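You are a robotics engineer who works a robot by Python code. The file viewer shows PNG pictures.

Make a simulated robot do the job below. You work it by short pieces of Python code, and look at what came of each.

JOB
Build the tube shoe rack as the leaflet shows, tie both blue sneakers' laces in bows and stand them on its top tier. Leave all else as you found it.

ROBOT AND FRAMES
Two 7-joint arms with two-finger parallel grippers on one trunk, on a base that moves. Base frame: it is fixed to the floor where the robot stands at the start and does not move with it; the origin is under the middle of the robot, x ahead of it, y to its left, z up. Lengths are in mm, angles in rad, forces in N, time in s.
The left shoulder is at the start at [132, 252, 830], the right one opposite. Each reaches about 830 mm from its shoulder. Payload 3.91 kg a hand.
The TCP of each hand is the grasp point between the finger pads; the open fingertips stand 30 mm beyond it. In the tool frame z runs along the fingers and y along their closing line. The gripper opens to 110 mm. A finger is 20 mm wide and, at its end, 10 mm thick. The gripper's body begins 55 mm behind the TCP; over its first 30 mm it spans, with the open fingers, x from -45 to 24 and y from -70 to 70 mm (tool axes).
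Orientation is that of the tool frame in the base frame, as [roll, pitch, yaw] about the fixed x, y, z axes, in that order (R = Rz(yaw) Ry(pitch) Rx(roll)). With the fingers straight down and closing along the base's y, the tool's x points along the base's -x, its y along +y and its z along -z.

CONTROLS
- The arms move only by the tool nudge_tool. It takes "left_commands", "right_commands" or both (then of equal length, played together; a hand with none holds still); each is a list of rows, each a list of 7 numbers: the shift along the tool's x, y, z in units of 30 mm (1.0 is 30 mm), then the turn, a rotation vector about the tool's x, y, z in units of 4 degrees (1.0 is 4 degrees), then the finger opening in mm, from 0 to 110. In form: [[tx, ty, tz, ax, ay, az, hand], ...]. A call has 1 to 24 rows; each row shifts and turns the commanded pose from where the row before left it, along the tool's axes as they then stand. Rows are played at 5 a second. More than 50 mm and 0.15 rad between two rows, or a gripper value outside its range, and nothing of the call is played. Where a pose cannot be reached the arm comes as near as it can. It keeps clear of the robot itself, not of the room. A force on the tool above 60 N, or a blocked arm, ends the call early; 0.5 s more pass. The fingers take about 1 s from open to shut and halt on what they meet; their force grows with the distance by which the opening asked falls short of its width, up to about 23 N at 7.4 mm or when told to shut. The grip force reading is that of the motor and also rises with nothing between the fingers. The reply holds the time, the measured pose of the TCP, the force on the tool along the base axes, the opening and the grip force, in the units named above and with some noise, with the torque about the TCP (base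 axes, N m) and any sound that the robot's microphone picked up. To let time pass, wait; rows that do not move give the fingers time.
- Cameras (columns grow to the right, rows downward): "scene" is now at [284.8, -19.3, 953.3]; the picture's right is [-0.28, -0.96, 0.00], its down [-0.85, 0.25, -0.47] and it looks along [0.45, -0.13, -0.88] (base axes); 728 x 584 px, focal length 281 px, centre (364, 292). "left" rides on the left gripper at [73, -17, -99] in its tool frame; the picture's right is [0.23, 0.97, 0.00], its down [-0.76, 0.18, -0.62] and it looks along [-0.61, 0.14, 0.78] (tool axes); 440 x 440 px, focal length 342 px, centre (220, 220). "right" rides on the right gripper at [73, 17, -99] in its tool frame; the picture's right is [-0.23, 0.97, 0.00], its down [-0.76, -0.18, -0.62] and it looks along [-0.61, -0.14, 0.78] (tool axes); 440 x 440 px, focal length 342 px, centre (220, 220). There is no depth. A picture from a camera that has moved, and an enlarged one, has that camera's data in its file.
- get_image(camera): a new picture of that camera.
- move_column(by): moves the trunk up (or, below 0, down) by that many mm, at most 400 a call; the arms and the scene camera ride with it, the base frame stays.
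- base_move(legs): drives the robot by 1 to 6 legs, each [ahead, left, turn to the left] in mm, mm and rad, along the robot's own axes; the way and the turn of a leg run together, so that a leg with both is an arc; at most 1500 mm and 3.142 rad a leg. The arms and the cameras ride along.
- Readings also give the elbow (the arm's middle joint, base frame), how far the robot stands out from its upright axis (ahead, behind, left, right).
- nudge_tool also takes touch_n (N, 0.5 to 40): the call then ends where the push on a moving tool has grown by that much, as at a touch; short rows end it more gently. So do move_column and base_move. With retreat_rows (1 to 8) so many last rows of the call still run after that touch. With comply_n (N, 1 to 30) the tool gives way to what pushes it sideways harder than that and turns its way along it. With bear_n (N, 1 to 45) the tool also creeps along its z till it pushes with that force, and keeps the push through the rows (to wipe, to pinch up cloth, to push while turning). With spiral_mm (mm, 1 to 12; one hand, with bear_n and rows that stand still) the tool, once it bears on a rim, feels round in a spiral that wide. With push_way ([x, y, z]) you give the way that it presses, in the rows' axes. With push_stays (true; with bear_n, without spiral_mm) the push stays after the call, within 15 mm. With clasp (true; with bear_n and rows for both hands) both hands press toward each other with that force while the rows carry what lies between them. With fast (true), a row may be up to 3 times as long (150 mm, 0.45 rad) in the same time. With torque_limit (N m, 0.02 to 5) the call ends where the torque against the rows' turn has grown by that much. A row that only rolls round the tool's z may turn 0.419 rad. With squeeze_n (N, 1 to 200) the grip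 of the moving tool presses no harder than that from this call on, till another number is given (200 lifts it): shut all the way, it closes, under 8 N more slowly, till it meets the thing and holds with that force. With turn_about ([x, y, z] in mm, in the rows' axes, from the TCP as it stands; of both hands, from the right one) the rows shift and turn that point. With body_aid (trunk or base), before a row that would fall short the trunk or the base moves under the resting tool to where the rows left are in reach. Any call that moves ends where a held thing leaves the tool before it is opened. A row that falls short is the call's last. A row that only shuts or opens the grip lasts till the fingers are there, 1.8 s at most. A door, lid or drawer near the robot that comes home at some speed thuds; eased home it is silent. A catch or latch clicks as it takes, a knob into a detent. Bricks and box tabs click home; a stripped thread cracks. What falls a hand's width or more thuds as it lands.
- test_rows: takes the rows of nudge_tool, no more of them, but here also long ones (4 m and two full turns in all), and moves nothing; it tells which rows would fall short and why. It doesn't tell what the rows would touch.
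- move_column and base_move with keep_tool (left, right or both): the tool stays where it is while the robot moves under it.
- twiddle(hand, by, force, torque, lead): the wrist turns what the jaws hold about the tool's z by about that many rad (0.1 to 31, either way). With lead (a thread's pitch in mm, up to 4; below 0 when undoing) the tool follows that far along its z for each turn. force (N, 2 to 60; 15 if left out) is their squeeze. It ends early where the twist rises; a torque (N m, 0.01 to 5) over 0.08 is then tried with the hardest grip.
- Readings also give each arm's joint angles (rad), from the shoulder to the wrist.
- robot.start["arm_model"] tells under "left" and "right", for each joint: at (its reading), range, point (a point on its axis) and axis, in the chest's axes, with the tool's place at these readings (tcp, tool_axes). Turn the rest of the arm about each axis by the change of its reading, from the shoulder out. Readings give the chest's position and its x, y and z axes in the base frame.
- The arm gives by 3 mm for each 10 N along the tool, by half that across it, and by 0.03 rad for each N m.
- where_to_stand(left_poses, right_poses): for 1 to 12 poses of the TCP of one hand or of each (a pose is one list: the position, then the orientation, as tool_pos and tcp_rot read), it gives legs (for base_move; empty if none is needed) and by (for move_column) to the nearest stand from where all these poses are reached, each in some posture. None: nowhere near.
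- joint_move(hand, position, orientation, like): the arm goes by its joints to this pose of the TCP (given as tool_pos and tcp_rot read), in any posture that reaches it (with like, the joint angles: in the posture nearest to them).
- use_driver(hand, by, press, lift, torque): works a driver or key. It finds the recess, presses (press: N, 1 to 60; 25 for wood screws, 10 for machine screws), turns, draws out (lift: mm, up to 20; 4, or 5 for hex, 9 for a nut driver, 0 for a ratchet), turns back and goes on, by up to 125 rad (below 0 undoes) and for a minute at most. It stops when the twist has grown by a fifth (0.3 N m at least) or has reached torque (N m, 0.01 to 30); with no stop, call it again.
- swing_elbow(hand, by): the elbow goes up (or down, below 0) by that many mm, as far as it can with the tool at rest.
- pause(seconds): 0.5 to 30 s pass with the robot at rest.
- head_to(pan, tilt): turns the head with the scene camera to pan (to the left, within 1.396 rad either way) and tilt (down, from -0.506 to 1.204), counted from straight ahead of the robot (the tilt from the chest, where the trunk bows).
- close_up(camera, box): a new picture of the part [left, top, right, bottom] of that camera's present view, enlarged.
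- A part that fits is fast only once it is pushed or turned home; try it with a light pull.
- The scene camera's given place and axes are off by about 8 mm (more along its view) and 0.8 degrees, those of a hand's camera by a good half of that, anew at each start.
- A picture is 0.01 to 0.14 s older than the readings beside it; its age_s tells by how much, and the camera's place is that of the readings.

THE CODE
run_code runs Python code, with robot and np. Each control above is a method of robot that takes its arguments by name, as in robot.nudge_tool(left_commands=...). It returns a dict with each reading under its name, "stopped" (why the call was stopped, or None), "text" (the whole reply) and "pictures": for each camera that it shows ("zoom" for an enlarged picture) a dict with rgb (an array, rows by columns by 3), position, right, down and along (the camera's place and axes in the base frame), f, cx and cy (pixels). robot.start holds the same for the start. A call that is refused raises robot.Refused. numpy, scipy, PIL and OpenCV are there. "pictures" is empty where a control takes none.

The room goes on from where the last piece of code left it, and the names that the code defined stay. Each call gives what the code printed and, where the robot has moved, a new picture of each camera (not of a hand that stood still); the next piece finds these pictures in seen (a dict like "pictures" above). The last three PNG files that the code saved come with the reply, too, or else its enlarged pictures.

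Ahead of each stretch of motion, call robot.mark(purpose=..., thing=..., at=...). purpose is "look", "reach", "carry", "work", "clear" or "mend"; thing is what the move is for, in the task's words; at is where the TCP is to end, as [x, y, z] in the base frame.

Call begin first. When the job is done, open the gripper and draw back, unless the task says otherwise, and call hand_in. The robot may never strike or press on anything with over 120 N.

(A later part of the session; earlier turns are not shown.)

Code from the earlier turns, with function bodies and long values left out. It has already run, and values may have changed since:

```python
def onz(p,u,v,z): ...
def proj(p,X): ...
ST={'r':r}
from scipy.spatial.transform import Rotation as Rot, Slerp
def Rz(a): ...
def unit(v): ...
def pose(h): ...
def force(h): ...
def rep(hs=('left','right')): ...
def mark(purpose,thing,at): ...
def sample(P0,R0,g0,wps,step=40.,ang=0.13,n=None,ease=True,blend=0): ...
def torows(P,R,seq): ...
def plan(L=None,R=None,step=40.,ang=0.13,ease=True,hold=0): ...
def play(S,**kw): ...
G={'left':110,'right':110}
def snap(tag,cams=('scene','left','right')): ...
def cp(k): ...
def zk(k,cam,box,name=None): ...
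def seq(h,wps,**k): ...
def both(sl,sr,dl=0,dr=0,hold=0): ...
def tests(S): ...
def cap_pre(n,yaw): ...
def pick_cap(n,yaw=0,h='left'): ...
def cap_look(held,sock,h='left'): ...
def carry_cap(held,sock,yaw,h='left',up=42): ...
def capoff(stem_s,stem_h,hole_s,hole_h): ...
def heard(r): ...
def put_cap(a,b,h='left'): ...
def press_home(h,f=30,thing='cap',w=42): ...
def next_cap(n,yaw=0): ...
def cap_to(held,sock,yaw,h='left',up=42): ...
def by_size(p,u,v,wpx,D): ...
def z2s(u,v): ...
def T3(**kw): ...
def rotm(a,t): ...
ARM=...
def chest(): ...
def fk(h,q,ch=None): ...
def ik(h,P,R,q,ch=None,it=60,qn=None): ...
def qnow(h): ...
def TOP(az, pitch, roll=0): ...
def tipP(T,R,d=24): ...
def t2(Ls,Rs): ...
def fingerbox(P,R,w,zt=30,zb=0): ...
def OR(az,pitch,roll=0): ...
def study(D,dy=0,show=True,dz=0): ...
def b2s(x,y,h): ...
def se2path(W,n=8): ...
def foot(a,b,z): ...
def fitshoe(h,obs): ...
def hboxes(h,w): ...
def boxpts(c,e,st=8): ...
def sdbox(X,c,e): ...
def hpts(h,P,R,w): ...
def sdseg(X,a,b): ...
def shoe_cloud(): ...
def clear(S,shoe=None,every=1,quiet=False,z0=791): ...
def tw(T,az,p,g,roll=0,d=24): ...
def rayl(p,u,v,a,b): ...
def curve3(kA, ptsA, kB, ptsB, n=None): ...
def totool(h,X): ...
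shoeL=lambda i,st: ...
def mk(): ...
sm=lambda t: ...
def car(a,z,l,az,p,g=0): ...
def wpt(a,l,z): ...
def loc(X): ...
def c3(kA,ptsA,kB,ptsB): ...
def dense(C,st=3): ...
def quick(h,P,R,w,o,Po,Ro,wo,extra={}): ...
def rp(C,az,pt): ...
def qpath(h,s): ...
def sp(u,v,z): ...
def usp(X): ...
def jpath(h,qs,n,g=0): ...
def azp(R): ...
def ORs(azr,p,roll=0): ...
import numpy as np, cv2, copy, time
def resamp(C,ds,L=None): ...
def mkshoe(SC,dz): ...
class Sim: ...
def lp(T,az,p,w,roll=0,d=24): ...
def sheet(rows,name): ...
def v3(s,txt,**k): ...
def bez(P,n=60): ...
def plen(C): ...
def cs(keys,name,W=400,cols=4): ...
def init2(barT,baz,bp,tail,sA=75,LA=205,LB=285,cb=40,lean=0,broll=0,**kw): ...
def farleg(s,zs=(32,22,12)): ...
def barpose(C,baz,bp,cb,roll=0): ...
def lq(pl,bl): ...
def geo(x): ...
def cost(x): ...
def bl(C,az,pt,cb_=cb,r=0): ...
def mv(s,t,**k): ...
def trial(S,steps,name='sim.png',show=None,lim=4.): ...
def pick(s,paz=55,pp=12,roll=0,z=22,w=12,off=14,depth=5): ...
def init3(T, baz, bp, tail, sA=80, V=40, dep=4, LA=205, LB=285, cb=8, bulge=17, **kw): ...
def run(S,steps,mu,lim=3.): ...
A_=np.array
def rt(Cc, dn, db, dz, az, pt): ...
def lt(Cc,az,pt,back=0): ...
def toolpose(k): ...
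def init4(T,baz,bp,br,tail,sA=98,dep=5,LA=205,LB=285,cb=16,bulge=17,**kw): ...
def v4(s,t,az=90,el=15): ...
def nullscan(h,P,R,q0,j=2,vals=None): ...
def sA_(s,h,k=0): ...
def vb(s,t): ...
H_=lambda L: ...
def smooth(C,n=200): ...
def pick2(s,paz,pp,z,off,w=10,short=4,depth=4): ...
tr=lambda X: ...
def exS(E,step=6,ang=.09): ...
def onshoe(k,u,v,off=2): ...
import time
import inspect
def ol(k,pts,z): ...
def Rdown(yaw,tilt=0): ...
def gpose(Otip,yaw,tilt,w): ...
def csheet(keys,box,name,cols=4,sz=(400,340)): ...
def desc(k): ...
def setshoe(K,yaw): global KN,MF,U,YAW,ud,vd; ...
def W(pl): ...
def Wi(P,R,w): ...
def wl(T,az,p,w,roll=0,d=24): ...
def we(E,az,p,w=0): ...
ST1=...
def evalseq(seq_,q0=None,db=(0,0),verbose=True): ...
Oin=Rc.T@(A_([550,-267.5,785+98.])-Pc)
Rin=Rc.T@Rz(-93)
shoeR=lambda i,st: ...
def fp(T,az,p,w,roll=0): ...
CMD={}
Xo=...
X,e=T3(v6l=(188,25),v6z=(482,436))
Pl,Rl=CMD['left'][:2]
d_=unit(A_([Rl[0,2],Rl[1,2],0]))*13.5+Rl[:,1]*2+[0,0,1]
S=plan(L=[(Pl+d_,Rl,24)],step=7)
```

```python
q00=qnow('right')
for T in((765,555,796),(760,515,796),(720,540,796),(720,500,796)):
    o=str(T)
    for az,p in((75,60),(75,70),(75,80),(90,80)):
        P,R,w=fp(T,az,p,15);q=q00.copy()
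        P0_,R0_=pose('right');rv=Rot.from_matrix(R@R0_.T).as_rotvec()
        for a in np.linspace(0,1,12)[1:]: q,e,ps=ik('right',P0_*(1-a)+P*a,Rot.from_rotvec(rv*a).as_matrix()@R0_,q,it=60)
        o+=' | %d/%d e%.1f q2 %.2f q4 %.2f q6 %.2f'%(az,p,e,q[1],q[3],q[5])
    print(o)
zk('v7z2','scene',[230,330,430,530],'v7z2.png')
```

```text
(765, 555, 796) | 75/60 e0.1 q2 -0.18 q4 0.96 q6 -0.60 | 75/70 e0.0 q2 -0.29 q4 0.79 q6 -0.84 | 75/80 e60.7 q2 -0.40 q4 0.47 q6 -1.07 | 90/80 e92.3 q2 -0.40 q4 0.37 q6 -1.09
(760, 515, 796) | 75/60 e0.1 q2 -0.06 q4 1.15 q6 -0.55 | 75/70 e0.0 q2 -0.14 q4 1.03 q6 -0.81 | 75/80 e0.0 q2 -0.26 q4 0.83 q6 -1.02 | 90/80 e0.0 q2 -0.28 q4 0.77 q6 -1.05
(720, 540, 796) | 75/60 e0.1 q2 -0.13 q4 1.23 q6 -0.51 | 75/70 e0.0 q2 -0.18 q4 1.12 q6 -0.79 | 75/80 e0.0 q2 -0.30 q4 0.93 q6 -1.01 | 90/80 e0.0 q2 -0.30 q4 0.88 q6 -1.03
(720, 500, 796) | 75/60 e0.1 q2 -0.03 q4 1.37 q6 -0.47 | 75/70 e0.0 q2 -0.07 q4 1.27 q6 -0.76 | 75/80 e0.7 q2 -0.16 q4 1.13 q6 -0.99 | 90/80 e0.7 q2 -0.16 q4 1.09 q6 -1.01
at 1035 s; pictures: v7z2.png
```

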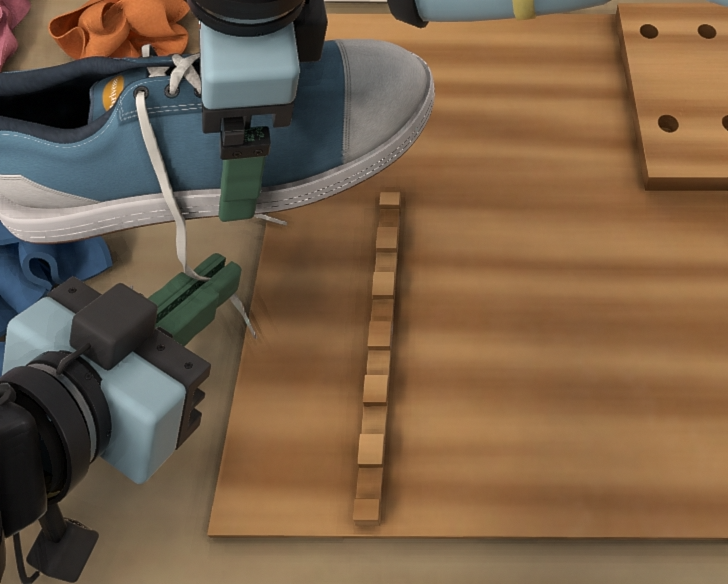

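```python
def rpose(O,psi,w=0):
    R=Rz(psi)@Rin.T;return (A_(O,float)-R@Oin,R,w)
Pr,Rr=pose('right');Os=Pr+Rr@Oin;Pl,Rl=pose('left');Tl0=Pl+24*Rl[:,2];print(Os,Tl0-Os)
keys=[(Os,-75,Tl0-Os,-27,30),((740,517,1080),-72,(-92,-35,-152),-30,22),((746,462,1032),-55,(-125,-70,-110),-36,22),((739,400,976),-14,(-137,-92,-62),-40,24),((730,348,918),14,(-137,-96,-32),-41,26),((729,334,899),18,(-137,-96,-24),-41,26)]
from scipy.interpolate import PchipInterpolator as PCH
def spl(keys,tt,n):
    Y=np.array([np.hstack(k) for k in keys],float);f=PCH(tt,Y);u=np.linspace(0,1,n+1)[1:];u=0.5*u+0.5*(3*u**2-2*u**3)
    return f(tt[0]+u*(tt[-1]-tt[0]))
Y=spl(keys,[0,1.1,2,3.2,4.3,4.7],24)
S={'right':[rpose(y[:3],y[3]) for y in Y],'left':[fp(y[:3]+y[4:7],y[7],y[8],0) for y in Y]}
tests(S);clear(S,shoe=shoeR)
print([round(np.linalg.norm((y[:3]+Rz(y[3])@A_([0,-14,0]))-(l[0]+l[1]@A_([-10,0,11])))) for y,l in zip(Y,S['left'])])
print(max(np.linalg.norm(Rot.from_matrix(S['right'][i+1][1]@S['right'][i][1].T).as_rotvec()) for i in range(23)))
```

```text
[ 720.55  545.99 1037.48] [ -35.33  -13.82 -191.3 ]
every row is in reach
arms 209.1@23  | fingers 97.9@4 ltipa/tipb | hand-arm 151.8@0 rbody | hands 91.4@23 lbody/cam | l_armz 81.0@23  | l_bench 27.1@0 cam | l_jmarg 9.3@7  | l_shoe 21.3@0 dark | l_tipbench 56.0@0 tipb | l_tipshoe 55.4@23 tipa | r_armz 180.5@23  | r_bench 101.4@23 body | r_jmarg 32.8@0  | r_shoe 11.1@0 body | r_tipbench 22.6@23 tipb | r_tipshoe -7.5@0 fina | rack 55.1@20 rtipa
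[176, 174, 172, 170, 168, 166, 164, 163, 164, 164, 164, 163, 164, 164, 165, 165, 165, 165, 166, 166, 166, 166, 166, 166]
0.16028903161883934
at 1035 s; pictures: scene
```

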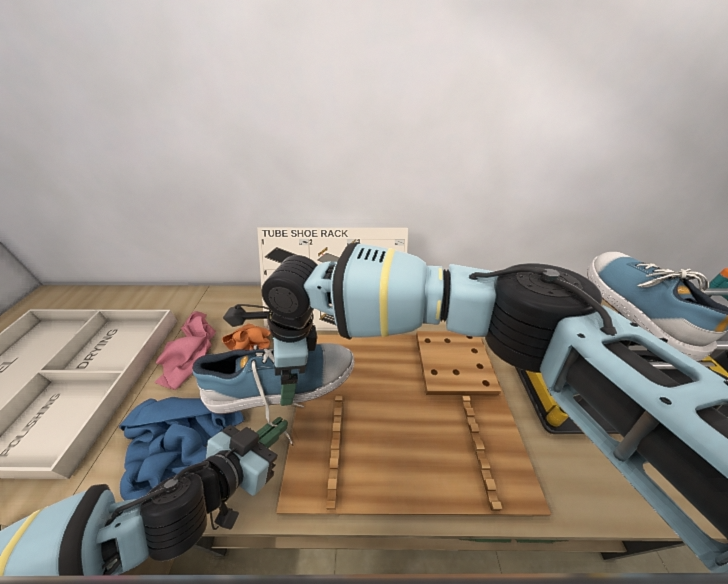

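```python
Y=spl(keys,[0,1.0,1.9,3.5,4.7,5.1],24)
S={'right':[rpose(y[:3],y[3]) for y in Y],'left':[fp(y[:3]+y[4:7],y[7],y[8],0) for y in Y]}
mr=max(np.linalg.norm(Rot.from_matrix(S['right'][i+1][1]@S['right'][i][1].T).as_rotvec()) for i in range(23));print(mr)
assert mr<.148
mark('carry','right blue sneaker',rpose((729,334,889),18)[0])
r=play(S);rep()
snap('v8')
zk('v8z','scene',[230,320,450,520],'v8z.png')
```

```text
0.12459416394307113
left P [575.77 251.74 885.6 ] z [0.676, -0.593, -0.438] y [0.66, 0.751, 0.001] F [ 0.94  0.12 -0.2 ] T [0.04, -0.03, -0.04] w 3.2 gf 8.9 q [0.4, 0.24, -1.41, 2.0, -0.55, -1.0, 0.91]
right P [767.03 345.93 844.5 ] z [-0.235, -0.071, -0.969] y [-0.308, 0.951, 0.004] F [ 0.47  0.55 -3.5 ] T [0.03, -0.08, 0.03] w 97.6 gf 22.9 q [1.41, 0.06, -1.75, 1.04, 1.54, -1.42, 0.7]
t 1040.0 stopped None []
at 1040 s; pictures: scene, right, left, v8z.png
```

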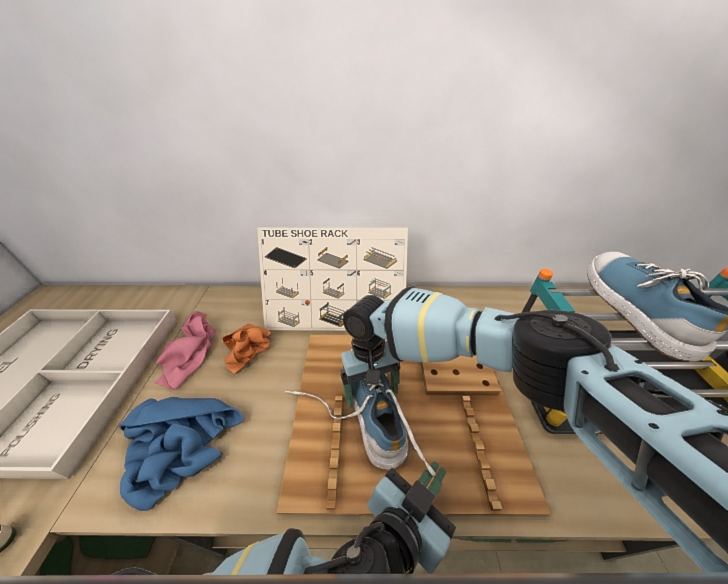

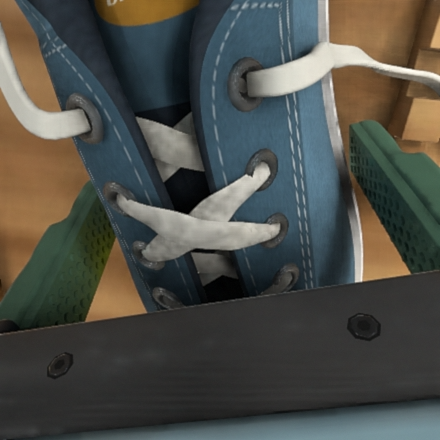

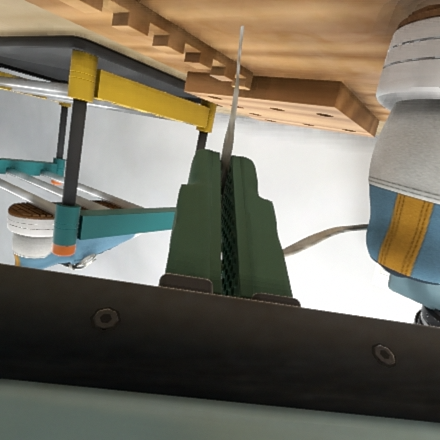

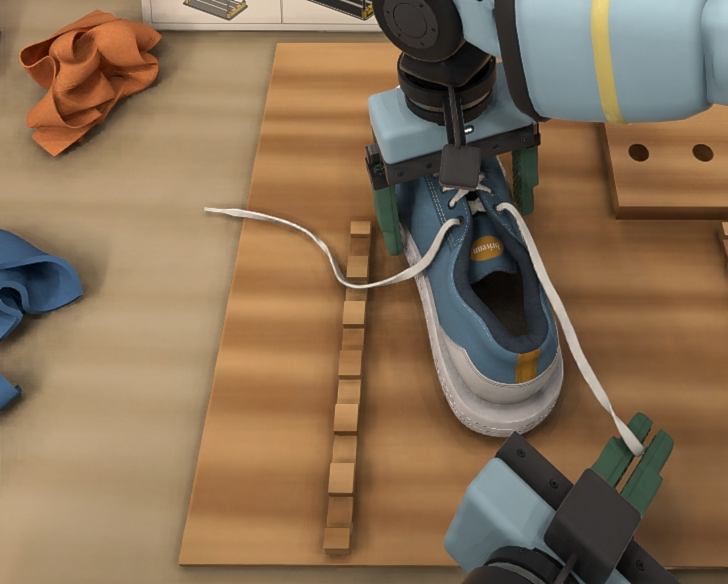

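```python
a=rpose((729,334,886),18)
r=play(plan(R=[a],step=2.5,ease=False),touch_n=3);rep()
CMD.pop('right',None)
snap('v9',('scene',));zk('v9z','scene',[270,365,390,455],'v9z.png')
Pr,Rr=pose('right');print(Pr+Rr@Oin)
```

```text
STOPPED: stopped in row 5 (right hand): the force on the tool changed by as much as was asked; the commanded pose now lies on the row's line, as far along as the tool got
left P [575.95 251.65 885.6 ] z [0.674, -0.593, -0.44] y [0.661, 0.751, 0.001] F [-0.19  0.31 -0.1 ] T [-0.01, 0.02, -0.02] w 3.2 gf 8.3 q [0.41, 0.24, -1.41, 2.0, -0.54, -1.0, 0.91]
right P [767.35 347.11 838.4 ] z [-0.239, -0.076, -0.968] y [-0.308, 0.951, 0.002] F [-0.9   0.19 -3.  ] T [-0.03, -0.03, -0.01] w 97.6 gf 22.5 q [1.4, 0.04, -1.75, 1.01, 1.53, -1.42, 0.68]
t 1041.5 stopped stopped in row 5 (right hand): the force on the tool changed by as much as was asked; the commanded pose now lies on the row's line, as far along as the tool got []
[729.55 334.73 892.68]
at 1041 s; pictures: scene, right, v9z.png
```

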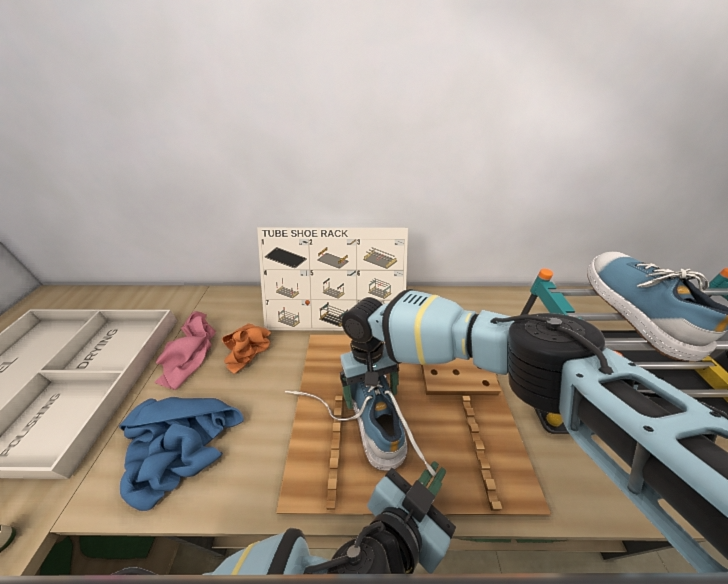

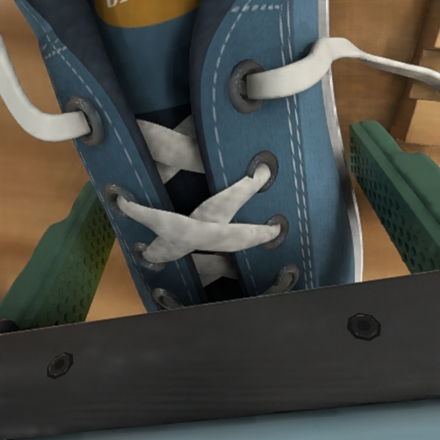

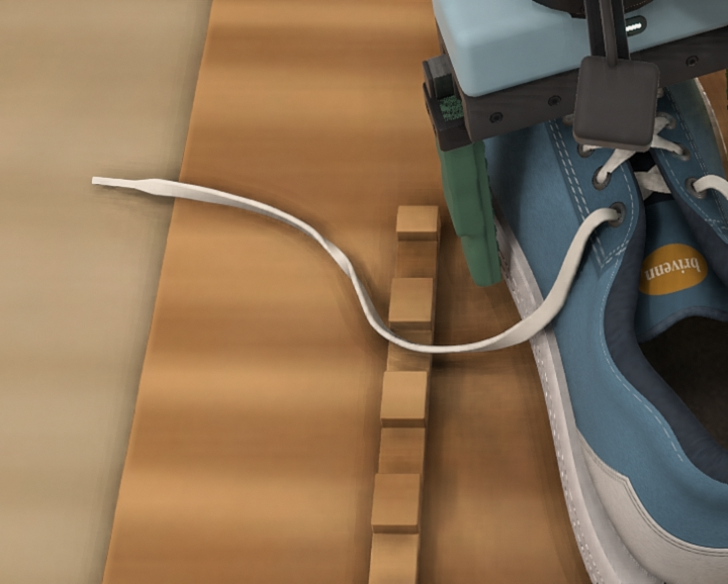

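```python
setshoe((729.5,334.7,894),18)
Bp=np.array([onz(cp('v9z'),*q_,793) for q_ in((93,180),(140,186),(180,190),(215,197),(255,207),(290,219),(320,240))]);print(Bp.round(1),np.cumsum(np.linalg.norm(np.diff(Bp,axis=0),axis=1)).round())
Pr,Rr=pose('right');t0_=Pr+30*Rr[:,2];print(t0_)
pk=A_([Bp[3,0],Bp[3,1],0])
R0a=(Pr-[0,0,2],Rr,0)
Rw=[gpose(t0_+[8,2,60],18,-11,108),gpose(t0_+[4,-8,122],18,-2,100),gpose([700,200,950],28,4,50),gpose([632,215,940],52,8,22),gpose([622,350,935],72,12,16),gpose([700,470,890],78,14,16),gpose(pk+[0,-3,826],80,12,16)]
Lw=[fp([632,272,965],-48,38,0),fp([725,300,1040],-62,56,0),fp([818,296,1010],-66,66,0)]
s1=[R0a,(R0a[0],Rr,102),(R0a[0],Rr,108)]+sample(R0a[0],Rr,108,Rw[:3],step=28,ang=.12,blend=2)
s2=sample(*Rw[2],Rw[3:],step=30,ang=.12,blend=2)
sl=seq('left',Lw,step=30,ang=.12,blend=2);print(len(s1),len(s2),len(sl))
S=both(sl,s1+s2,dl=len(s1)-5);print(len(S['left']))
clear(S);tests(S)
print([round(np.linalg.norm(sp(-14,0,-5)-(l[0]+l[1]@A_([-10,0,11])))) for l in sl])
print(qpath('right',S['right'])[0][-1].round(2),qpath('left',S['left'])[0][-1].round(2))
```

```text
[[787.4 557.1 793. ]
 [784.8 537.6 793. ]
 [783.1 521.1 793. ]
 [780.  506.6 793. ]
 [775.8 489.9 793. ]
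 [770.7 475.3 793. ]
 [761.9 462.4 793. ]] [20. 36. 51. 68. 84. 99.]
[760.17 344.82 809.36]
15 18 13
33
arms -24.7@28  | fingers 30.7@15 rfina/tipb | hand-arm -55.4@30 lcam | hands -2.0@27 lcam/flange | l_armz 81.4@9  | l_bench 36.5@0 cam | l_jmarg 27.0@13  | l_shoe 54.1@9 body | l_tipbench 72.4@9 tipb | l_tipshoe 40.5@12 tipa | r_armz 171.3@0  | r_bench 92.2@0 body | r_jmarg 19.3@18  | r_shoe 11.5@0 body | r_tipbench 13.8@2 tipb | r_tipshoe -7.5@0 fina | rack 8.2@2 rtipa
right hand would fall short: row 21, 22, 23, 24 (row 21: the arm would meet the other arm; short by 19.0 mm and 0.017 rad; another posture of the arm reaches the last pose; with body_aid the robot looks for a place from which the rows are in reach)
[160, 150, 145, 146, 144, 143, 148, 157, 168, 161, 159, 161, 164]
[ 1.39 -0.18 -1.74  0.92  1.41 -1.08 -0.26] [ 1.27  0.11 -1.03  1.46  1.02 -1.52 -0.04]
at 1041 s; pictures: scene
```

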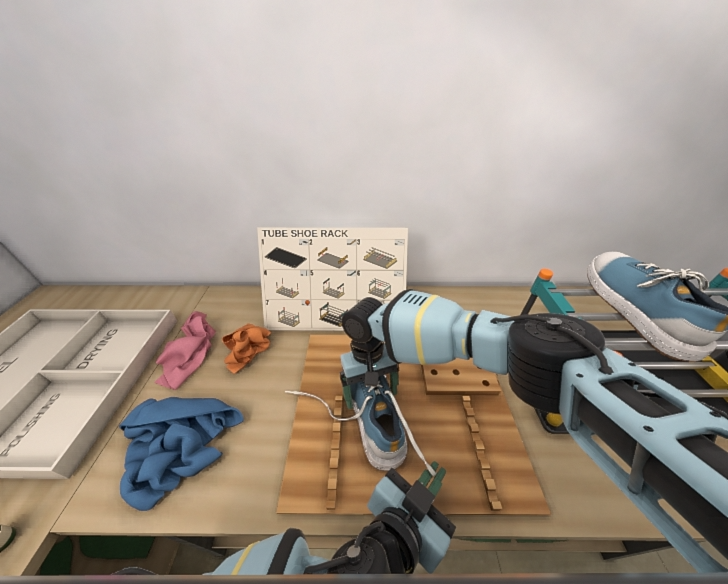

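```python
def ikpath(h,q,A,B,n=8,it=25):
    rv=Rot.from_matrix(B[1]@A[1].T).as_rotvec()
    for a in np.linspace(0,1,n+1)[1:]: q,e,ps=ik(h,A[0]*(1-a)+B[0]*a,Rot.from_rotvec(rv*a).as_matrix()@A[1],q,it=it)
    return q,e,ps
def armclear(pl,psl,pr,psr):
    hl,hr=hpts('left',*pl),hpts('right',*pr);Xl=np.vstack(list(hl.values()));Xr=np.vstack(list(hr.values()))
    d1=min(sdbox((Xl-pr[0])@pr[1],c,e).min() for c,e in hboxes('right',pr[2]).values())
    d2=min(sdseg(Xl,psr[3],psr[5]).min(),sdseg(Xr,psl[3],psl[5]).min())-58
    A=np.array([psl[3]+(psl[5]-psl[3])*t for t in np.linspace(0,1,12)]);d3=sdseg(A,psr[3],psr[5]).min()-116
    return d1,d2,d3
qr0,ql0=qnow('right'),qnow('left');Rnow=(*pose('right'),0);Lnow=(*pose('left'),0)
picks={}
for az,p in((70,66),(80,70),(70,76),(60,70)):
    pp_=fp(pk+[0,0,815],az,p,16);picks[(az,p)]=(pp_,)+ikpath('right',qr0,Rnow,pp_)
    print(az,p,picks[(az,p)][1].round(2),picks[(az,p)][3][3].round(),picks[(az,p)][3][5].round())
rng=np.random.default_rng(0);res=[];eyA=sp(-14,0,-5)
t0=time.time()
while time.time()-t0<40:
    d=unit(A_([rng.uniform(.3,1),rng.uniform(-.7,.2),rng.uniform(.2,1)]));az=rng.uniform(-125,-55);p=rng.uniform(10,80);ro=rng.uniform(-60,60)
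    R=OR(az,p,ro);E=eyA+d*170;P=E-R@A_([-10,0,11]);pl=(P,R,3)
    q,e,ps=ikpath('left',ql0,Lnow,pl,n=6,it=15);mg=np.minimum(q-ARM['left']['rng'][:,0],ARM['left']['rng'][:,1]-q).min()
    if e>2 or mg<.1: continue
    for k,(pp_,qr,er,psr) in picks.items():
        c=armclear(pl,ps,pp_,psr);res.append((min(c),k,(P+24*R[:,2]).round().tolist(),round(az),round(p),round(ro),np.round(c).tolist(),round(mg,2),ps[3].round().tolist()))
res.sort(key=lambda x:-x[0]);print(len(res))
for x in res[:16]: print(x[1:])
```

```text
70 66 [ 1.34 -0.05 -1.76  1.1   1.26 -0.83  0.03] [ 630.  161. 1116.] [ 750.  425. 1011.]
80 70 [ 1.34 -0.11 -1.72  0.98  1.38 -0.93 -0.27] [ 627.  179. 1117.] [ 767.  434. 1016.]
70 76 [ 1.36 -0.18 -1.76  0.92  1.34 -1.01 -0.05] [ 625.  201. 1125.] [ 762.  458. 1023.]
60 70 [ 1.37 -0.1  -1.8   1.08  1.21 -0.9   0.27] [ 630.  177. 1123.] [ 743.  443. 1016.]
2848
((60, 70), [855.0, 344.0, 996.0], -121, 43, 56, [50.0, 46.0, 81.0], np.float64(0.12), [659.0, 580.0, 1236.0])
((70, 66), [873.0, 257.0, 961.0], -103, 67, 46, [88.0, 44.0, 48.0], np.float64(0.17), [642.0, 514.0, 1208.0])
((60, 70), [872.0, 307.0, 977.0], -122, 77, 3, [95.0, 44.0, 61.0], np.float64(0.22), [647.0, 527.0, 1215.0])
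((70, 66), [855.0, 344.0, 996.0], -121, 43, 56, [47.0, 43.0, 90.0], np.float64(0.12), [659.0, 580.0, 1236.0])
((60, 70), [870.0, 342.0, 982.0], -108, 35, 57, [42.0, 43.0, 72.0], np.float64(0.26), [660.0, 618.0, 1226.0])
((60, 70), [885.0, 332.0, 962.0], -110, 78, 24, [80.0, 41.0, 61.0], np.float64(0.3), [653.0, 554.0, 1213.0])
((60, 70), [872.0, 306.0, 975.0], -114, 54, 19, [76.0, 41.0, 55.0], np.float64(0.32), [652.0, 561.0, 1199.0])
((60, 70), [873.0, 257.0, 961.0], -103, 67, 46, [100.0, 56.0, 40.0], np.float64(0.17), [642.0, 514.0, 1208.0])
((70, 66), [886.0, 291.0, 947.0], -96, 67, 15, [67.0, 39.0, 44.0], np.float64(0.31), [650.0, 556.0, 1189.0])
((70, 76), [872.0, 307.0, 977.0], -122, 77, 3, [87.0, 39.0, 48.0], np.float64(0.22), [647.0, 527.0, 1215.0])
((60, 70), [852.0, 250.0, 977.0], -100, 74, 30, [106.0, 38.0, 48.0], np.float64(0.21), [646.0, 526.0, 1213.0])
((60, 70), [848.0, 242.0, 971.0], -113, 70, 5, [109.0, 45.0, 38.0], np.float64(0.14), [637.0, 503.0, 1203.0])
((60, 70), [841.0, 270.0, 990.0], -125, 54, -24, [69.0, 37.0, 47.0], np.float64(0.18), [641.0, 514.0, 1200.0])
((70, 66), [870.0, 342.0, 982.0], -108, 35, 57, [38.0, 37.0, 82.0], np.float64(0.26), [660.0, 618.0, 1226.0])
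((60, 70), [886.0, 291.0, 947.0], -96, 67, 15, [80.0, 51.0, 37.0], np.float64(0.31), [650.0, 556.0, 1189.0])
((80, 70), [873.0, 257.0, 961.0], -103, 67, 46, [80.0, 37.0, 37.0], np.float64(0.17), [642.0, 514.0, 1208.0])
at 1041 s; pictures: none, as the robot has not moved
```

```python
def gp_(tip,az,p,w,roll=0): return fp(A_(tip,float)-6*OR(az,p,roll)[:,2],az,p,w,roll)
Rw=[gpose(t0_+[8,2,60],18,-11,108),gpose(t0_+[4,-8,122],18,-2,100),gp_([695,200,945],30,84,50),gp_([615,215,925],50,74,22),gp_([600,350,912],62,66,16),gp_([685,470,870],68,68,16),gp_(pk+[-4,-10,826],70,73,16)]
Lw=[fp([636,270,965],-50,40,0),fp([735,292,1030],-75,58,0,4),fp([868,288,978],-108,68,0,10)]
s1=[R0a,(R0a[0],Rr,102),(R0a[0],Rr,108)]+sample(R0a[0],Rr,108,Rw[:3],step=28,ang=.12,blend=2)
s2=sample(*Rw[2],Rw[3:],step=30,ang=.12,blend=2)
sl=seq('left',Lw,step=32,ang=.13,blend=2);print(len(s1),len(s2),len(sl))
S=both(sl,s1+s2,dl=len(s1)-6);print(len(S['left']))
clear(S);tests(S)
print([round(np.linalg.norm(sp(-14,0,-5)-(l[0]+l[1]@A_([-10,0,11])))) for l in sl])
print(qpath('right',S['right'])[0][-1].round(2),qpath('left',S['left'])[0][-1].round(2))
for i in range(8,len(S['left']),2):
    b_=clear({h:S[h][:i+1] for h in S},quiet=True,every=3) if False else None
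    print(i,(S['left'][i][0]+24*S['left'][i][1][:,2]).round(),(S['right'][i][0]+24*S['right'][i][1][:,2]).round(),quick('right',*S['right'][i],'left',*S['left'][i]))
```

```text
15 18 15
33
arms 22.8@30  | fingers 24.1@13 rfina/tipb | hand-arm 30.9@32 lbody | hands 23.4@14 lfinb/body | l_armz 81.4@8  | l_bench 36.5@0 cam | l_jmarg 27.7@32  | l_shoe 54.1@8 body | l_tipbench 72.4@8 tipb | l_tipshoe 39.6@10 tipa | r_armz 171.3@0  | r_bench 92.2@0 body | r_jmarg 8.0@18  | r_shoe 11.5@0 body | r_tipbench 13.8@2 tipb | r_tipshoe -7.5@0 fina | rack 8.2@2 rtipa
every row is in reach
[159, 149, 143, 144, 140, 139, 143, 151, 159, 153, 150, 152, 157, 167, 172]
[ 1.4  -0.08 -1.77  1.11  1.32 -0.97  0.04] [ 1.47 -0.12 -1.16  0.67  1.41 -1.47 -1.34]
8 [592. 238. 875.] [757. 322. 939.] {'ofing': 164.0, 'obody': 126.5, 'shoe': 43.9}
10 [611. 251. 913.] [734. 277. 943.] {'ofing': 98.4, 'obody': 61.3, 'shoe': 46.4}
12 [635. 269. 962.] [711. 232. 948.] {'ofing': 30.8, 'obody': 38.6, 'shoe': 61.9}
14 [676. 278. 991.] [694. 200. 951.] {'ofing': 23.4, 'obody': 32.1, 'shoe': 82.5}
16 [ 717.  288. 1018.] [658. 206. 942.] {'ofing': 56.0, 'obody': 44.8, 'shoe': 71.9}
18 [ 762.  291. 1019.] [613. 219. 930.] {'ofing': 124.0, 'obody': 107.9, 'shoe': 71.5}
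20 [ 810.  289. 1001.] [607. 277. 924.] {'ofing': 142.2, 'obody': 121.6, 'shoe': 35.2}
22 [857. 288. 982.] [600. 335. 919.] {'ofing': 184.5, 'obody': 148.5, 'shoe': 25.7}
24 [868. 288. 978.] [624. 383. 905.] {'ofing': 177.7, 'obody': 131.6, 'shoe': 37.4}
26 [868. 288. 978.] [656. 428. 889.] {'ofing': 163.5, 'obody': 112.3, 'shoe': 59.8}
28 [868. 288. 978.] [690. 470. 873.] {'ofing': 149.6, 'obody': 102.4, 'shoe': 43.5}
30 [868. 288. 978.] [739. 484. 849.] {'ofing': 122.6, 'obody': 84.6, 'shoe': 32.7}
32 [868. 288. 978.] [775. 495. 832.] {'ofing': 113.8, 'obody': 66.3, 'shoe': 19.1}
at 1041 s; pictures: scene
```

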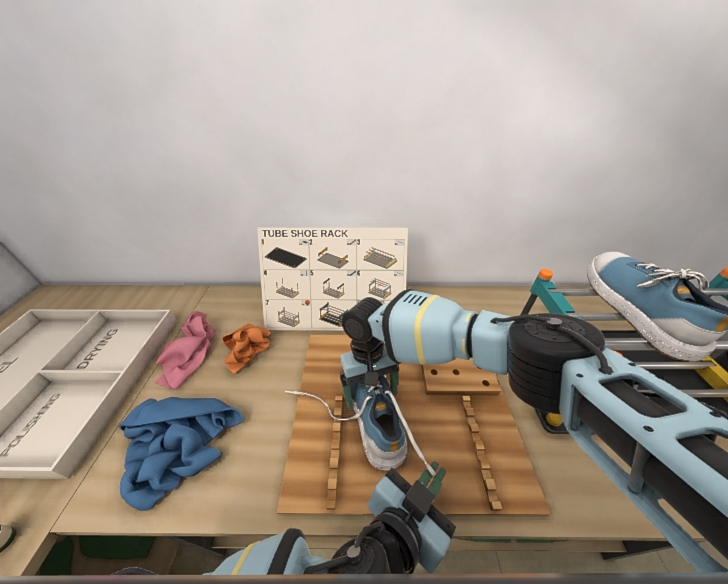

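```python
Lf=Lw[-1];ql,e,psl=ikpath('left',ql0,Lnow,Lf)
for az in(55,62,70,80):
    o=''
    for p in(73,78,83):
        pp_=fp(pk+[1,3,798],az,p,16);q,e,psr=ikpath('right',qr0,Rnow,pp_,n=10,it=40)
        o+=' | %d/%d shoe %.0f e%.1f q2 %.2f q4 %.2f arms %s'%(az,p,quick('right',*pp_,'left',*Lf)['shoe'],e,q[1],q[3],np.round(armclear(Lf,psl,pp_,psr)).astype(int).tolist())
    print(o)
```

```text
| 55/73 shoe 32 e0.7 q2 -0.17 q4 0.96 arms [106, 52, 66] | 55/78 shoe 40 e0.7 q2 -0.24 q4 0.83 arms [104, 55, 56] | 55/83 shoe 49 e0.8 q2 -0.33 q4 0.67 arms [103, 59, 48]
 | 62/73 shoe 22 e0.8 q2 -0.17 q4 0.94 arms [100, 47, 65] | 62/78 shoe 30 e0.8 q2 -0.24 q4 0.82 arms [98, 51, 55] | 62/83 shoe 39 e0.9 q2 -0.33 q4 0.66 arms [99, 56, 48]
 | 70/73 shoe 11 e0.0 q2 -0.17 q4 0.91 arms [94, 42, 65] | 70/78 shoe 20 e0.0 q2 -0.25 q4 0.79 arms [94, 46, 55] | 70/83 shoe 31 e0.0 q2 -0.34 q4 0.63 arms [97, 54, 47]
 | 80/73 shoe 1 e0.0 q2 -0.18 q4 0.85 arms [90, 33, 63] | 80/78 shoe 13 e0.0 q2 -0.26 q4 0.74 arms [91, 41, 54] | 80/83 shoe 24 e0.0 q2 -0.35 q4 0.59 arms [97, 51, 46]
at 1041 s; pictures: none, as the robot has not moved
```

```python
Rw=[gpose(t0_+[8,2,60],18,-11,108),gpose(t0_+[4,-8,122],18,-2,100),gp_([692,180,945],30,84,50),gp_([612,205,925],50,74,22),gp_([598,350,914],60,66,16),gp_([683,470,872],63,70,16),gp_(pk+[-1,-3,824],64,80,16)]
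s1=[R0a,(R0a[0],Rr,102),(R0a[0],Rr,108)]+sample(R0a[0],Rr,108,Rw[:3],step=32,ang=.12,blend=2)
s2=sample(*Rw[2],Rw[3:],step=31,ang=.12,blend=2)
S=both(sl,s1+s2,dl=len(s1)-5);print(len(s1),len(S['left']))
b_=clear(S);tests(S)
assert b_['hands'][0]>20 and b_['arms'][0]>15
mark('clear','right blue sneaker',Rw[2][0])
n1=len(s1)-5
r=play({'right':S['right'][:n1]})
mark('reach','right sneaker inner lace',pk+[0,0,820])
r=play({h:S[h][n1:] for h in S});rep()
snap('w1');zk('w1rz','right',[120,20,340,240],'w1rz.png');zk('w1z','scene',[270,330,430,490],'w1z.png')
```

```text
14 32
arms 10.1@29  | fingers 45.0@11 ltipa/tipa | hand-arm 42.9@31 lbody | hands 32.3@14 rbody/finb | l_armz 81.4@8  | l_bench 36.5@0 cam | l_jmarg 27.7@31  | l_shoe 54.1@8 body | l_tipbench 72.4@8 tipb | l_tipshoe 39.6@10 tipa | r_armz 171.3@0  | r_bench 92.2@0 body | r_jmarg 6.4@17  | r_shoe 11.5@0 body | r_tipbench 13.8@2 tipb | r_tipshoe -7.5@0 fina | rack 8.2@2 rtipa
every row is in reach
Traceback (most recent call last):
  File "code356", line 6, in <module>
    assert b_['hands'][0]>20 and b_['arms'][0]>15
           ^^^^^^^^^^^^^^^^^^^^^^^^^^^^^^^^^^^^^^
AssertionError
at 1041 s; pictures: scene
```

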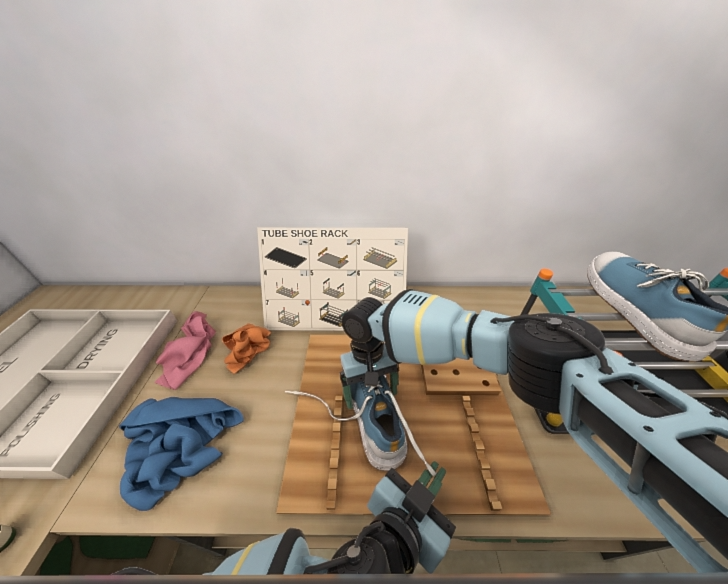

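```python
Rw[4]=gp_([596,350,905],60,62,16);Rw[5]=gp_([690,480,846],63,66,16)
s2=sample(*Rw[2],Rw[3:],step=31,ang=.12,blend=2)
S=both(sl,s1+s2,dl=len(s1)-5);print(len(s1),len(S['left']))
b_=clear(S);tests(S);print(min(quick('right',*S['right'][i],'left',*S['left'][i])['shoe'] for i in range(14,len(S['right']))))
assert b_['hands'][0]>20 and b_['arms'][0]>15
assert min(quick('right',*S['right'][i],'left',*S['left'][i])['shoe'] for i in range(14,len(S['right'])))>10
mark('clear','right blue sneaker',Rw[2][0])
n1=len(s1)-5
r=play({'right':S['right'][:n1]})
mark('reach','right sneaker inner lace',pk+[0,0,820])
r=play({h:S[h][n1:] for h in S});rep()
snap('w1');zk('w1rz','right',[120,20,340,240],'w1rz.png');zk('w1z','scene',[270,330,430,490],'w1z.png')
```

```text
14 32
arms 10.2@31  | fingers 45.0@11 ltipa/tipa | hand-arm 42.7@31 lbody | hands 32.3@14 rbody/finb | l_armz 81.4@8  | l_bench 36.5@0 cam | l_jmarg 27.7@31  | l_shoe 54.1@8 body | l_tipbench 72.4@8 tipb | l_tipshoe 39.6@10 tipa | r_armz 171.3@0  | r_bench 92.2@0 body | r_jmarg 6.3@17  | r_shoe 11.5@0 body | r_tipbench 13.8@2 tipb | r_tipshoe -7.5@0 fina | rack 8.2@2 rtipa
every row is in reach
24.8
Traceback (most recent call last):
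  File "code357", line 5, in <module>
    assert b_['hands'][0]>20 and b_['arms'][0]>15
           ^^^^^^^^^^^^^^^^^^^^^^^^^^^^^^^^^^^^^^
AssertionError
at 1041 s; pictures: scene
```

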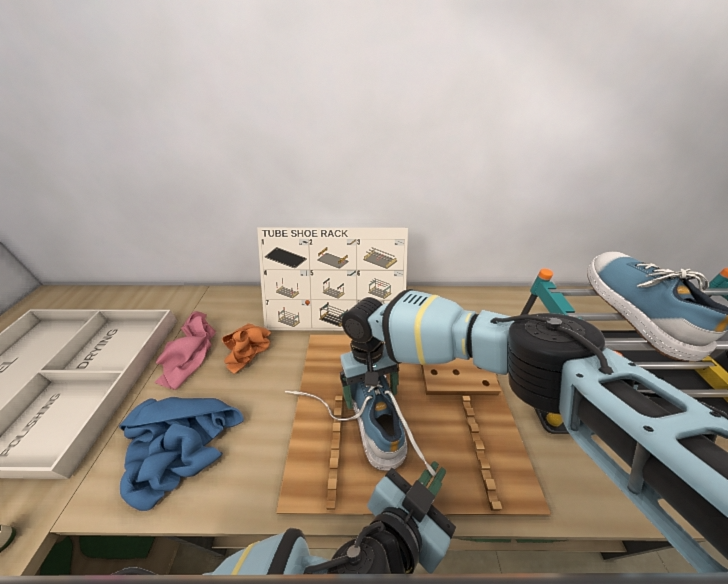

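```python
Lw=[fp([636,270,965],-50,40,0),fp([735,292,1032],-75,60,0,4),fp([856,290,996],-108,76,0,8)]
sl=seq('left',Lw,step=32,ang=.13,blend=2)
print([round(np.linalg.norm(sp(-14,0,-5)-(l[0]+l[1]@A_([-10,0,11])))) for l in sl])
Rw[6]=gp_(pk+[-1,-3,820],64,79,16);s2=sample(*Rw[2],Rw[3:],step=31,ang=.12,blend=2)
S=both(sl,s1+s2,dl=len(s1)-5)
b_=clear(S)
S_={h:S[h][1::2]+[S[h][-1]] for h in S};tests(S_)
if b_['hands'][0]>20 and b_['arms'][0]>15:
    mark('clear','right blue sneaker',Rw[2][0])
    n1=len(s1)-5
    r=play({'right':S['right'][:n1]})
    mark('reach','right sneaker inner lace',pk+[0,0,820])
    r=play({h:S[h][n1:] for h in S});rep()
    snap('w1');zk('w1rz','right',[120,20,340,240],'w1rz.png');zk('w1z','scene',[270,330,430,490],'w1z.png')
```

```text
[159, 148, 143, 144, 140, 140, 144, 152, 162, 157, 156, 158, 162, 170, 174]
arms 28.1@31  | fingers 44.6@11 ltipa/tipa | hand-arm 33.8@31 lbody | hands 31.6@14 rbody/finb | l_armz 81.4@8  | l_bench 36.5@0 cam | l_jmarg 28.0@12  | l_shoe 54.1@8 body | l_tipbench 72.4@8 tipb | l_tipshoe 39.4@10 tipa | r_armz 171.3@0  | r_bench 92.2@0 body | r_jmarg 6.3@17  | r_shoe 11.5@0 body | r_tipbench 13.8@2 tipb | r_tipshoe -7.5@0 fina | rack 8.2@2 rtipa
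every row is in reach
left P [ 856.36  293.18 1020.3 ] z [-0.07, -0.226, -0.972] y [0.898, -0.438, 0.038] F [-0.92  0.64 -0.6 ] T [0.06, 0.03, -0.01] w 3.2 gf 9.2 q [1.5, -0.13, -1.18, 0.8, 1.31, -1.56, -1.17]
right P [773.22 499.39 849.3 ] z [0.089, 0.178, -0.98] y [-0.899, 0.438, -0.003] F [0.61 0.38 0.8 ] T [-0.01, 0.04, 0.01] w 15.7 gf 0.1 q [1.38, -0.18, -1.73, 0.97, 1.29, -1.1, 0.1]
t 1049.0 stopped None []
at 1049 s; pictures: scene, right, left, w1rz.png, w1z.png
```

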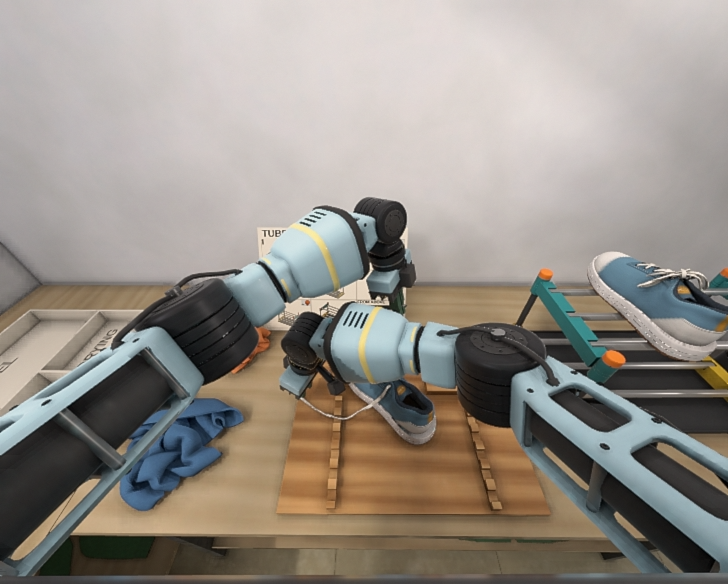

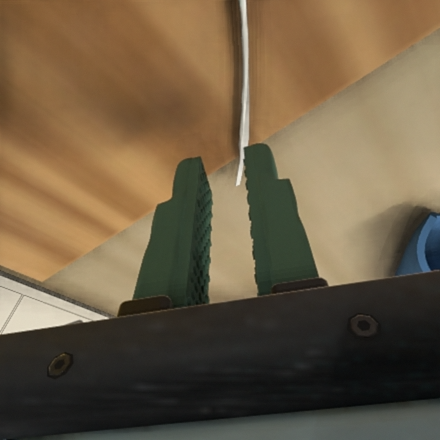

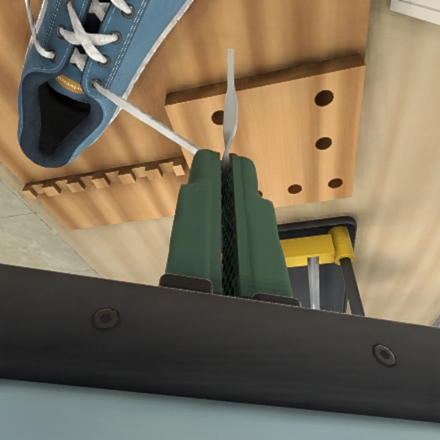

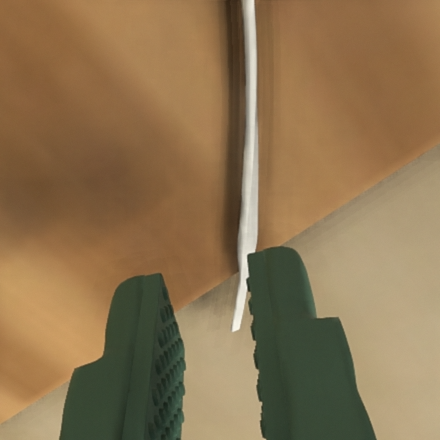

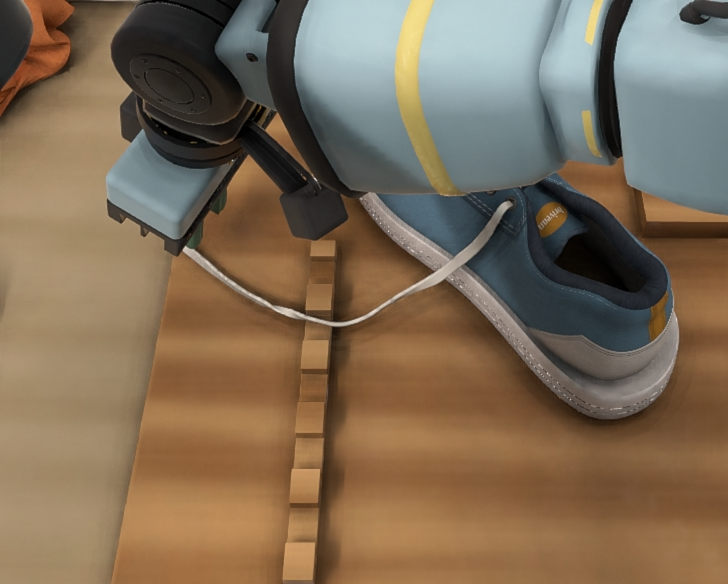

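```python
zk('w1lz','left',[0,0,240,190],'w1lz.png')
X,e=T3(w1z=(508,206),w1l=(49,56));print('left eyelet',X.round(1),e)
pL=cp('w1l')
eL_=onz(pL,49,56,888);eR_=onz(pL,98,84,888);print(eL_.round(1),eR_.round(1),np.linalg.norm(eL_-eR_))
print('cross',onz(pL,82,40,895).round(1),onz(pL,107,-2,884).round(1),'heel top',onz(pL,48,166,880).round(),'heel sole',onz(cp('w1z'),645,405,793).round())
print('left sole edge',[onz(cp('w1z'),*q_,793).round().tolist() for q_ in((362,205),(400,245),(450,278),(500,330),(545,385))])
Pl,Rl=pose('left');E=Pl+Rl@A_([-10,0,11]);print('exit',E.round(),np.linalg.norm(E-eR_),totool('left',eR_).round())
print(force('left'))
```

```text
left eyelet [747.4 309.7 885.7] [0.3, 0.3]
[748.9 310.9 888. ] [769.6 286.7 888. ] 31.81228138739381
cross [778.1 317.5 895. ] [798.9 331.3 884. ] heel top [683. 222. 880.] heel sole [673. 229. 793.]
left sole edge [[802.0, 400.0, 793.0], [773.0, 374.0, 793.0], [750.0, 341.0, 793.0], [717.0, 311.0, 793.0], [684.0, 287.0, 793.0]]
exit [ 851.  282. 1012.] 148.51830649784804 [-12. -80. 136.]
[-0.92  0.64 -0.6 ]
at 1049 s; pictures: w1lz.png
```

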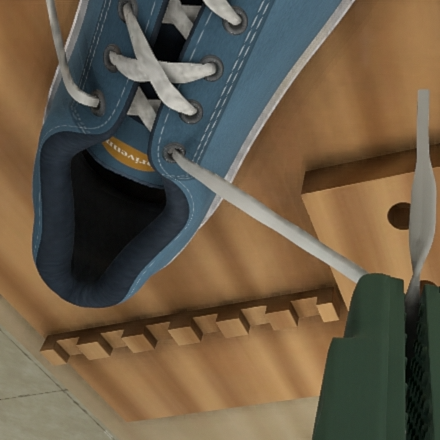

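```python
q0_={'right':qnow('right'),'left':qnow('left')}
for K,yw in(((759,299,894),42),((748,326,894),29)):
    setshoe(K,yw);print(K,yw);evalseq(ST1[1:],q0=q0_)
setshoe((759,299,894),42)
pr_=cp('w1r');Bp=np.array([onz(pr_,*q_,794) for q_ in((238,186),(241,160),(244,120),(245,70),(245,30),(244,0))]);print(Bp.round(1),np.cumsum(np.linalg.norm(np.diff(Bp,axis=0),axis=1)).round())
print([onz(cp('w1z'),*q_,794).round().tolist() for q_ in((190,252),(225,283),(260,303),(290,314))])
Xb=c3('w1z',[(190,252),(208,268),(225,283),(245,296)],'w1r',[(238,186),(241,160),(244,120),(245,70),(245,30),(244,0),(243,-40)]);print(Xb.round(1))
```

```text
(759, 299, 894) 42
p0     r e 0.0 m0.54(j4) rk  94 az 365| l e 0.0 m0.60(j2) rk 316 az 121| arms 284
p1     r e 0.0 m0.60(j6) rk 164 az 386| l e 0.2 m0.58(j2) rk 303 az  95| arms 188
p2     r e 0.1 m0.67(j6) rk 156 az 338| l e 0.2 m0.58(j2) rk 303 az  95| arms 147
p2b    r e 0.7 m0.60(j6) rk 118 az 380| l e 0.2 m0.58(j2) rk 303 az  95| arms 272
p3     r e 0.0 m0.35(j4) rk  70 az 218| l e 0.2 m0.58(j2) rk 303 az  95| arms 255
p5     r e 0.0 m0.67(j4) rk  63 az 159| l e 0.2 m0.58(j2) rk 303 az  95| arms 173
p7     r e 0.0 m0.11(j3) rk  29 az 179| l e 0.1 m0.50(j4) rk 323 az  95| arms 279
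p8     r e 0.7 m0.00(j3) rk  62 az 166| l e 0.0 m0.34(j6) rk 326 az 139| arms 212
p9     r e 0.6 m0.00(j3) rk  86 az 224| l e 0.6 m0.33(j4) rk 378 az 110| arms 307
q2     r e 0.4 m0.00(j3) rk  14 az 227| l e 0.0 m0.14(j4) rk 471 az 125| arms 463
q3     r e10.1 m0.00(j3) rk 242 az 187| l e 0.0 m0.30(j6) rk 452 az 167| arms 129
gA     r e 0.6 m0.00(j3) rk 261 az 268| l e 0.0 m0.30(j6) rk 452 az 167| arms 104
pB     r e 0.0 m0.38(j3) rk 134 az 238| l e 0.0 m0.12(j6) rk 315 az  92| arms 162
up     r e 0.0 m0.70(j6) rk  47 az 163| l e 0.0 m0.01(j6) rk 338 az 242| arms 270
dr     r e 0.0 m0.70(j6) rk  47 az 163| l e 0.4 m0.26(j2) rk 313 az 232| arms 133
dr2    r e 0.0 m0.70(j6) rk  47 az 163| l e 0.0 m0.46(j6) rk 408 az 196| arms 286
in     r e 0.0 m0.71(j3) rk  50 az 166| l e 0.2 m0.17(j2) rk 306 az  80| arms 258
e1     r e 0.0 m0.20(j3) rk 236 az 293| l e 0.0 m0.60(j4) rk 337 az 113| arms 174
e2     r e 0.5 m0.00(j3) rk 180 az 265| l e 0.8 m0.00(j2) rk 262 az 101| arms 145
(748, 326, 894) 29
p0     r e 0.7 m0.30(j4) rk 119 az 369| l e 0.4 m0.71(j2) rk 326 az 139| arms 284
p1     r e 0.0 m0.69(j6) rk 167 az 386| l e 0.2 m0.66(j4) rk 324 az 115| arms 188
p2     r e 0.1 m0.68(j2) rk 162 az 338| l e 0.2 m0.66(j4) rk 324 az 115| arms 147
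p2b    r e 0.7 m0.77(j6) rk 108 az 384| l e 0.2 m0.66(j4) rk 324 az 115| arms 272
p3     r e 0.9 m0.15(j4) rk 136 az 219| l e 0.2 m0.66(j4) rk 324 az 115| arms 256
p5     r e 0.0 m0.55(j4) rk  98 az 159| l e 0.2 m0.66(j4) rk 324 az 115| arms 173
p7     r e 0.0 m0.46(j4) rk  67 az 179| l e 0.2 m0.51(j4) rk 353 az 118| arms 279
p8     r e 0.0 m0.44(j3) rk  50 az 166| l e 0.0 m0.45(j6) rk 371 az 164| arms 212
p9     r e 0.0 m0.04(j3) rk  95 az 224| l e 0.7 m0.34(j4) rk 418 az 145| arms 309
q2     r e 0.6 m0.00(j3) rk  18 az 227| l e 0.0 m0.26(j4) rk 521 az 171| arms 554
q3     r e 1.4 m0.00(j3) rk 311 az 185| l e 0.0 m0.42(j6) rk 493 az 204| arms 130
gA     r e 2.2 m0.00(j3) rk 293 az 268| l e 0.0 m0.42(j6) rk 493 az 204| arms 103
pB     r e 0.0 m0.44(j3) rk 123 az 238| l e 0.0 m0.17(j6) rk 368 az 104| arms 162
up     r e 0.0 m0.86(j3) rk  29 az 163| l e 0.0 m0.06(j6) rk 376 az 251| arms 299
dr     r e 0.0 m0.86(j3) rk  29 az 163| l e 0.4 m0.28(j2) rk 309 az 232| arms 133
dr2    r e 0.0 m0.86(j3) rk  29 az 163| l e 0.0 m0.48(j6) rk 425 az 215| arms 286
in     r e 0.0 m0.85(j3) rk  33 az 166| l e 0.2 m0.40(j2) rk 352 az  67| arms 262
e1     r e 0.1 m0.22(j3) rk 245 az 293| l e 0.0 m0.61(j4) rk 367 az 145| arms 174
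e2     r e 0.6 m0.00(j3) rk 192 az 265| l e 0.8 m0.00(j2) rk 318 az 102| arms 151
[[793.1 535.9 794. ]
 [780.9 521.9 794. ]
 [765.8 503.6 794. ]
 [751.7 484.7 794. ]
 [742.7 472.2 794. ]
 [737.2 463.9 794. ]] [19. 42. 66. 81. 91.]
[[768.0, 512.0, 794.0], [747.0, 486.0, 794.0], [734.0, 462.0, 794.0], [727.0, 442.0, 794.0]]
res [0.4, 0.4, 0.4, 0.0]
[[772.7 513.9 784. ]
 [762.1 500.5 783.5]
 [752.9 488.3 781.6]
 [742.7 473.5 784.4]]
at 1049 s; pictures: none, as the robot has not moved
```

```python
zk('w1z2','scene',[365,265,425,325],'w1z2.png');zk('w1lz2','left',[160,110,290,240],'w1lz2.png')
print(G,[ (k,v) for k,v in ST['all'].items() if 'left' in k and 'grip' in k])
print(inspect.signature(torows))
rows_=torows(*pose('left'),[(pose('left')[0],pose('left')[1],0)]);print(rows_)
```

```text
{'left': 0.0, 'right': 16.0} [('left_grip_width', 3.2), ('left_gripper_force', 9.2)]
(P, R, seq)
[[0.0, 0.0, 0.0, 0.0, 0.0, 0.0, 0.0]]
at 1049 s; pictures: w1z2.png, w1lz2.png
```

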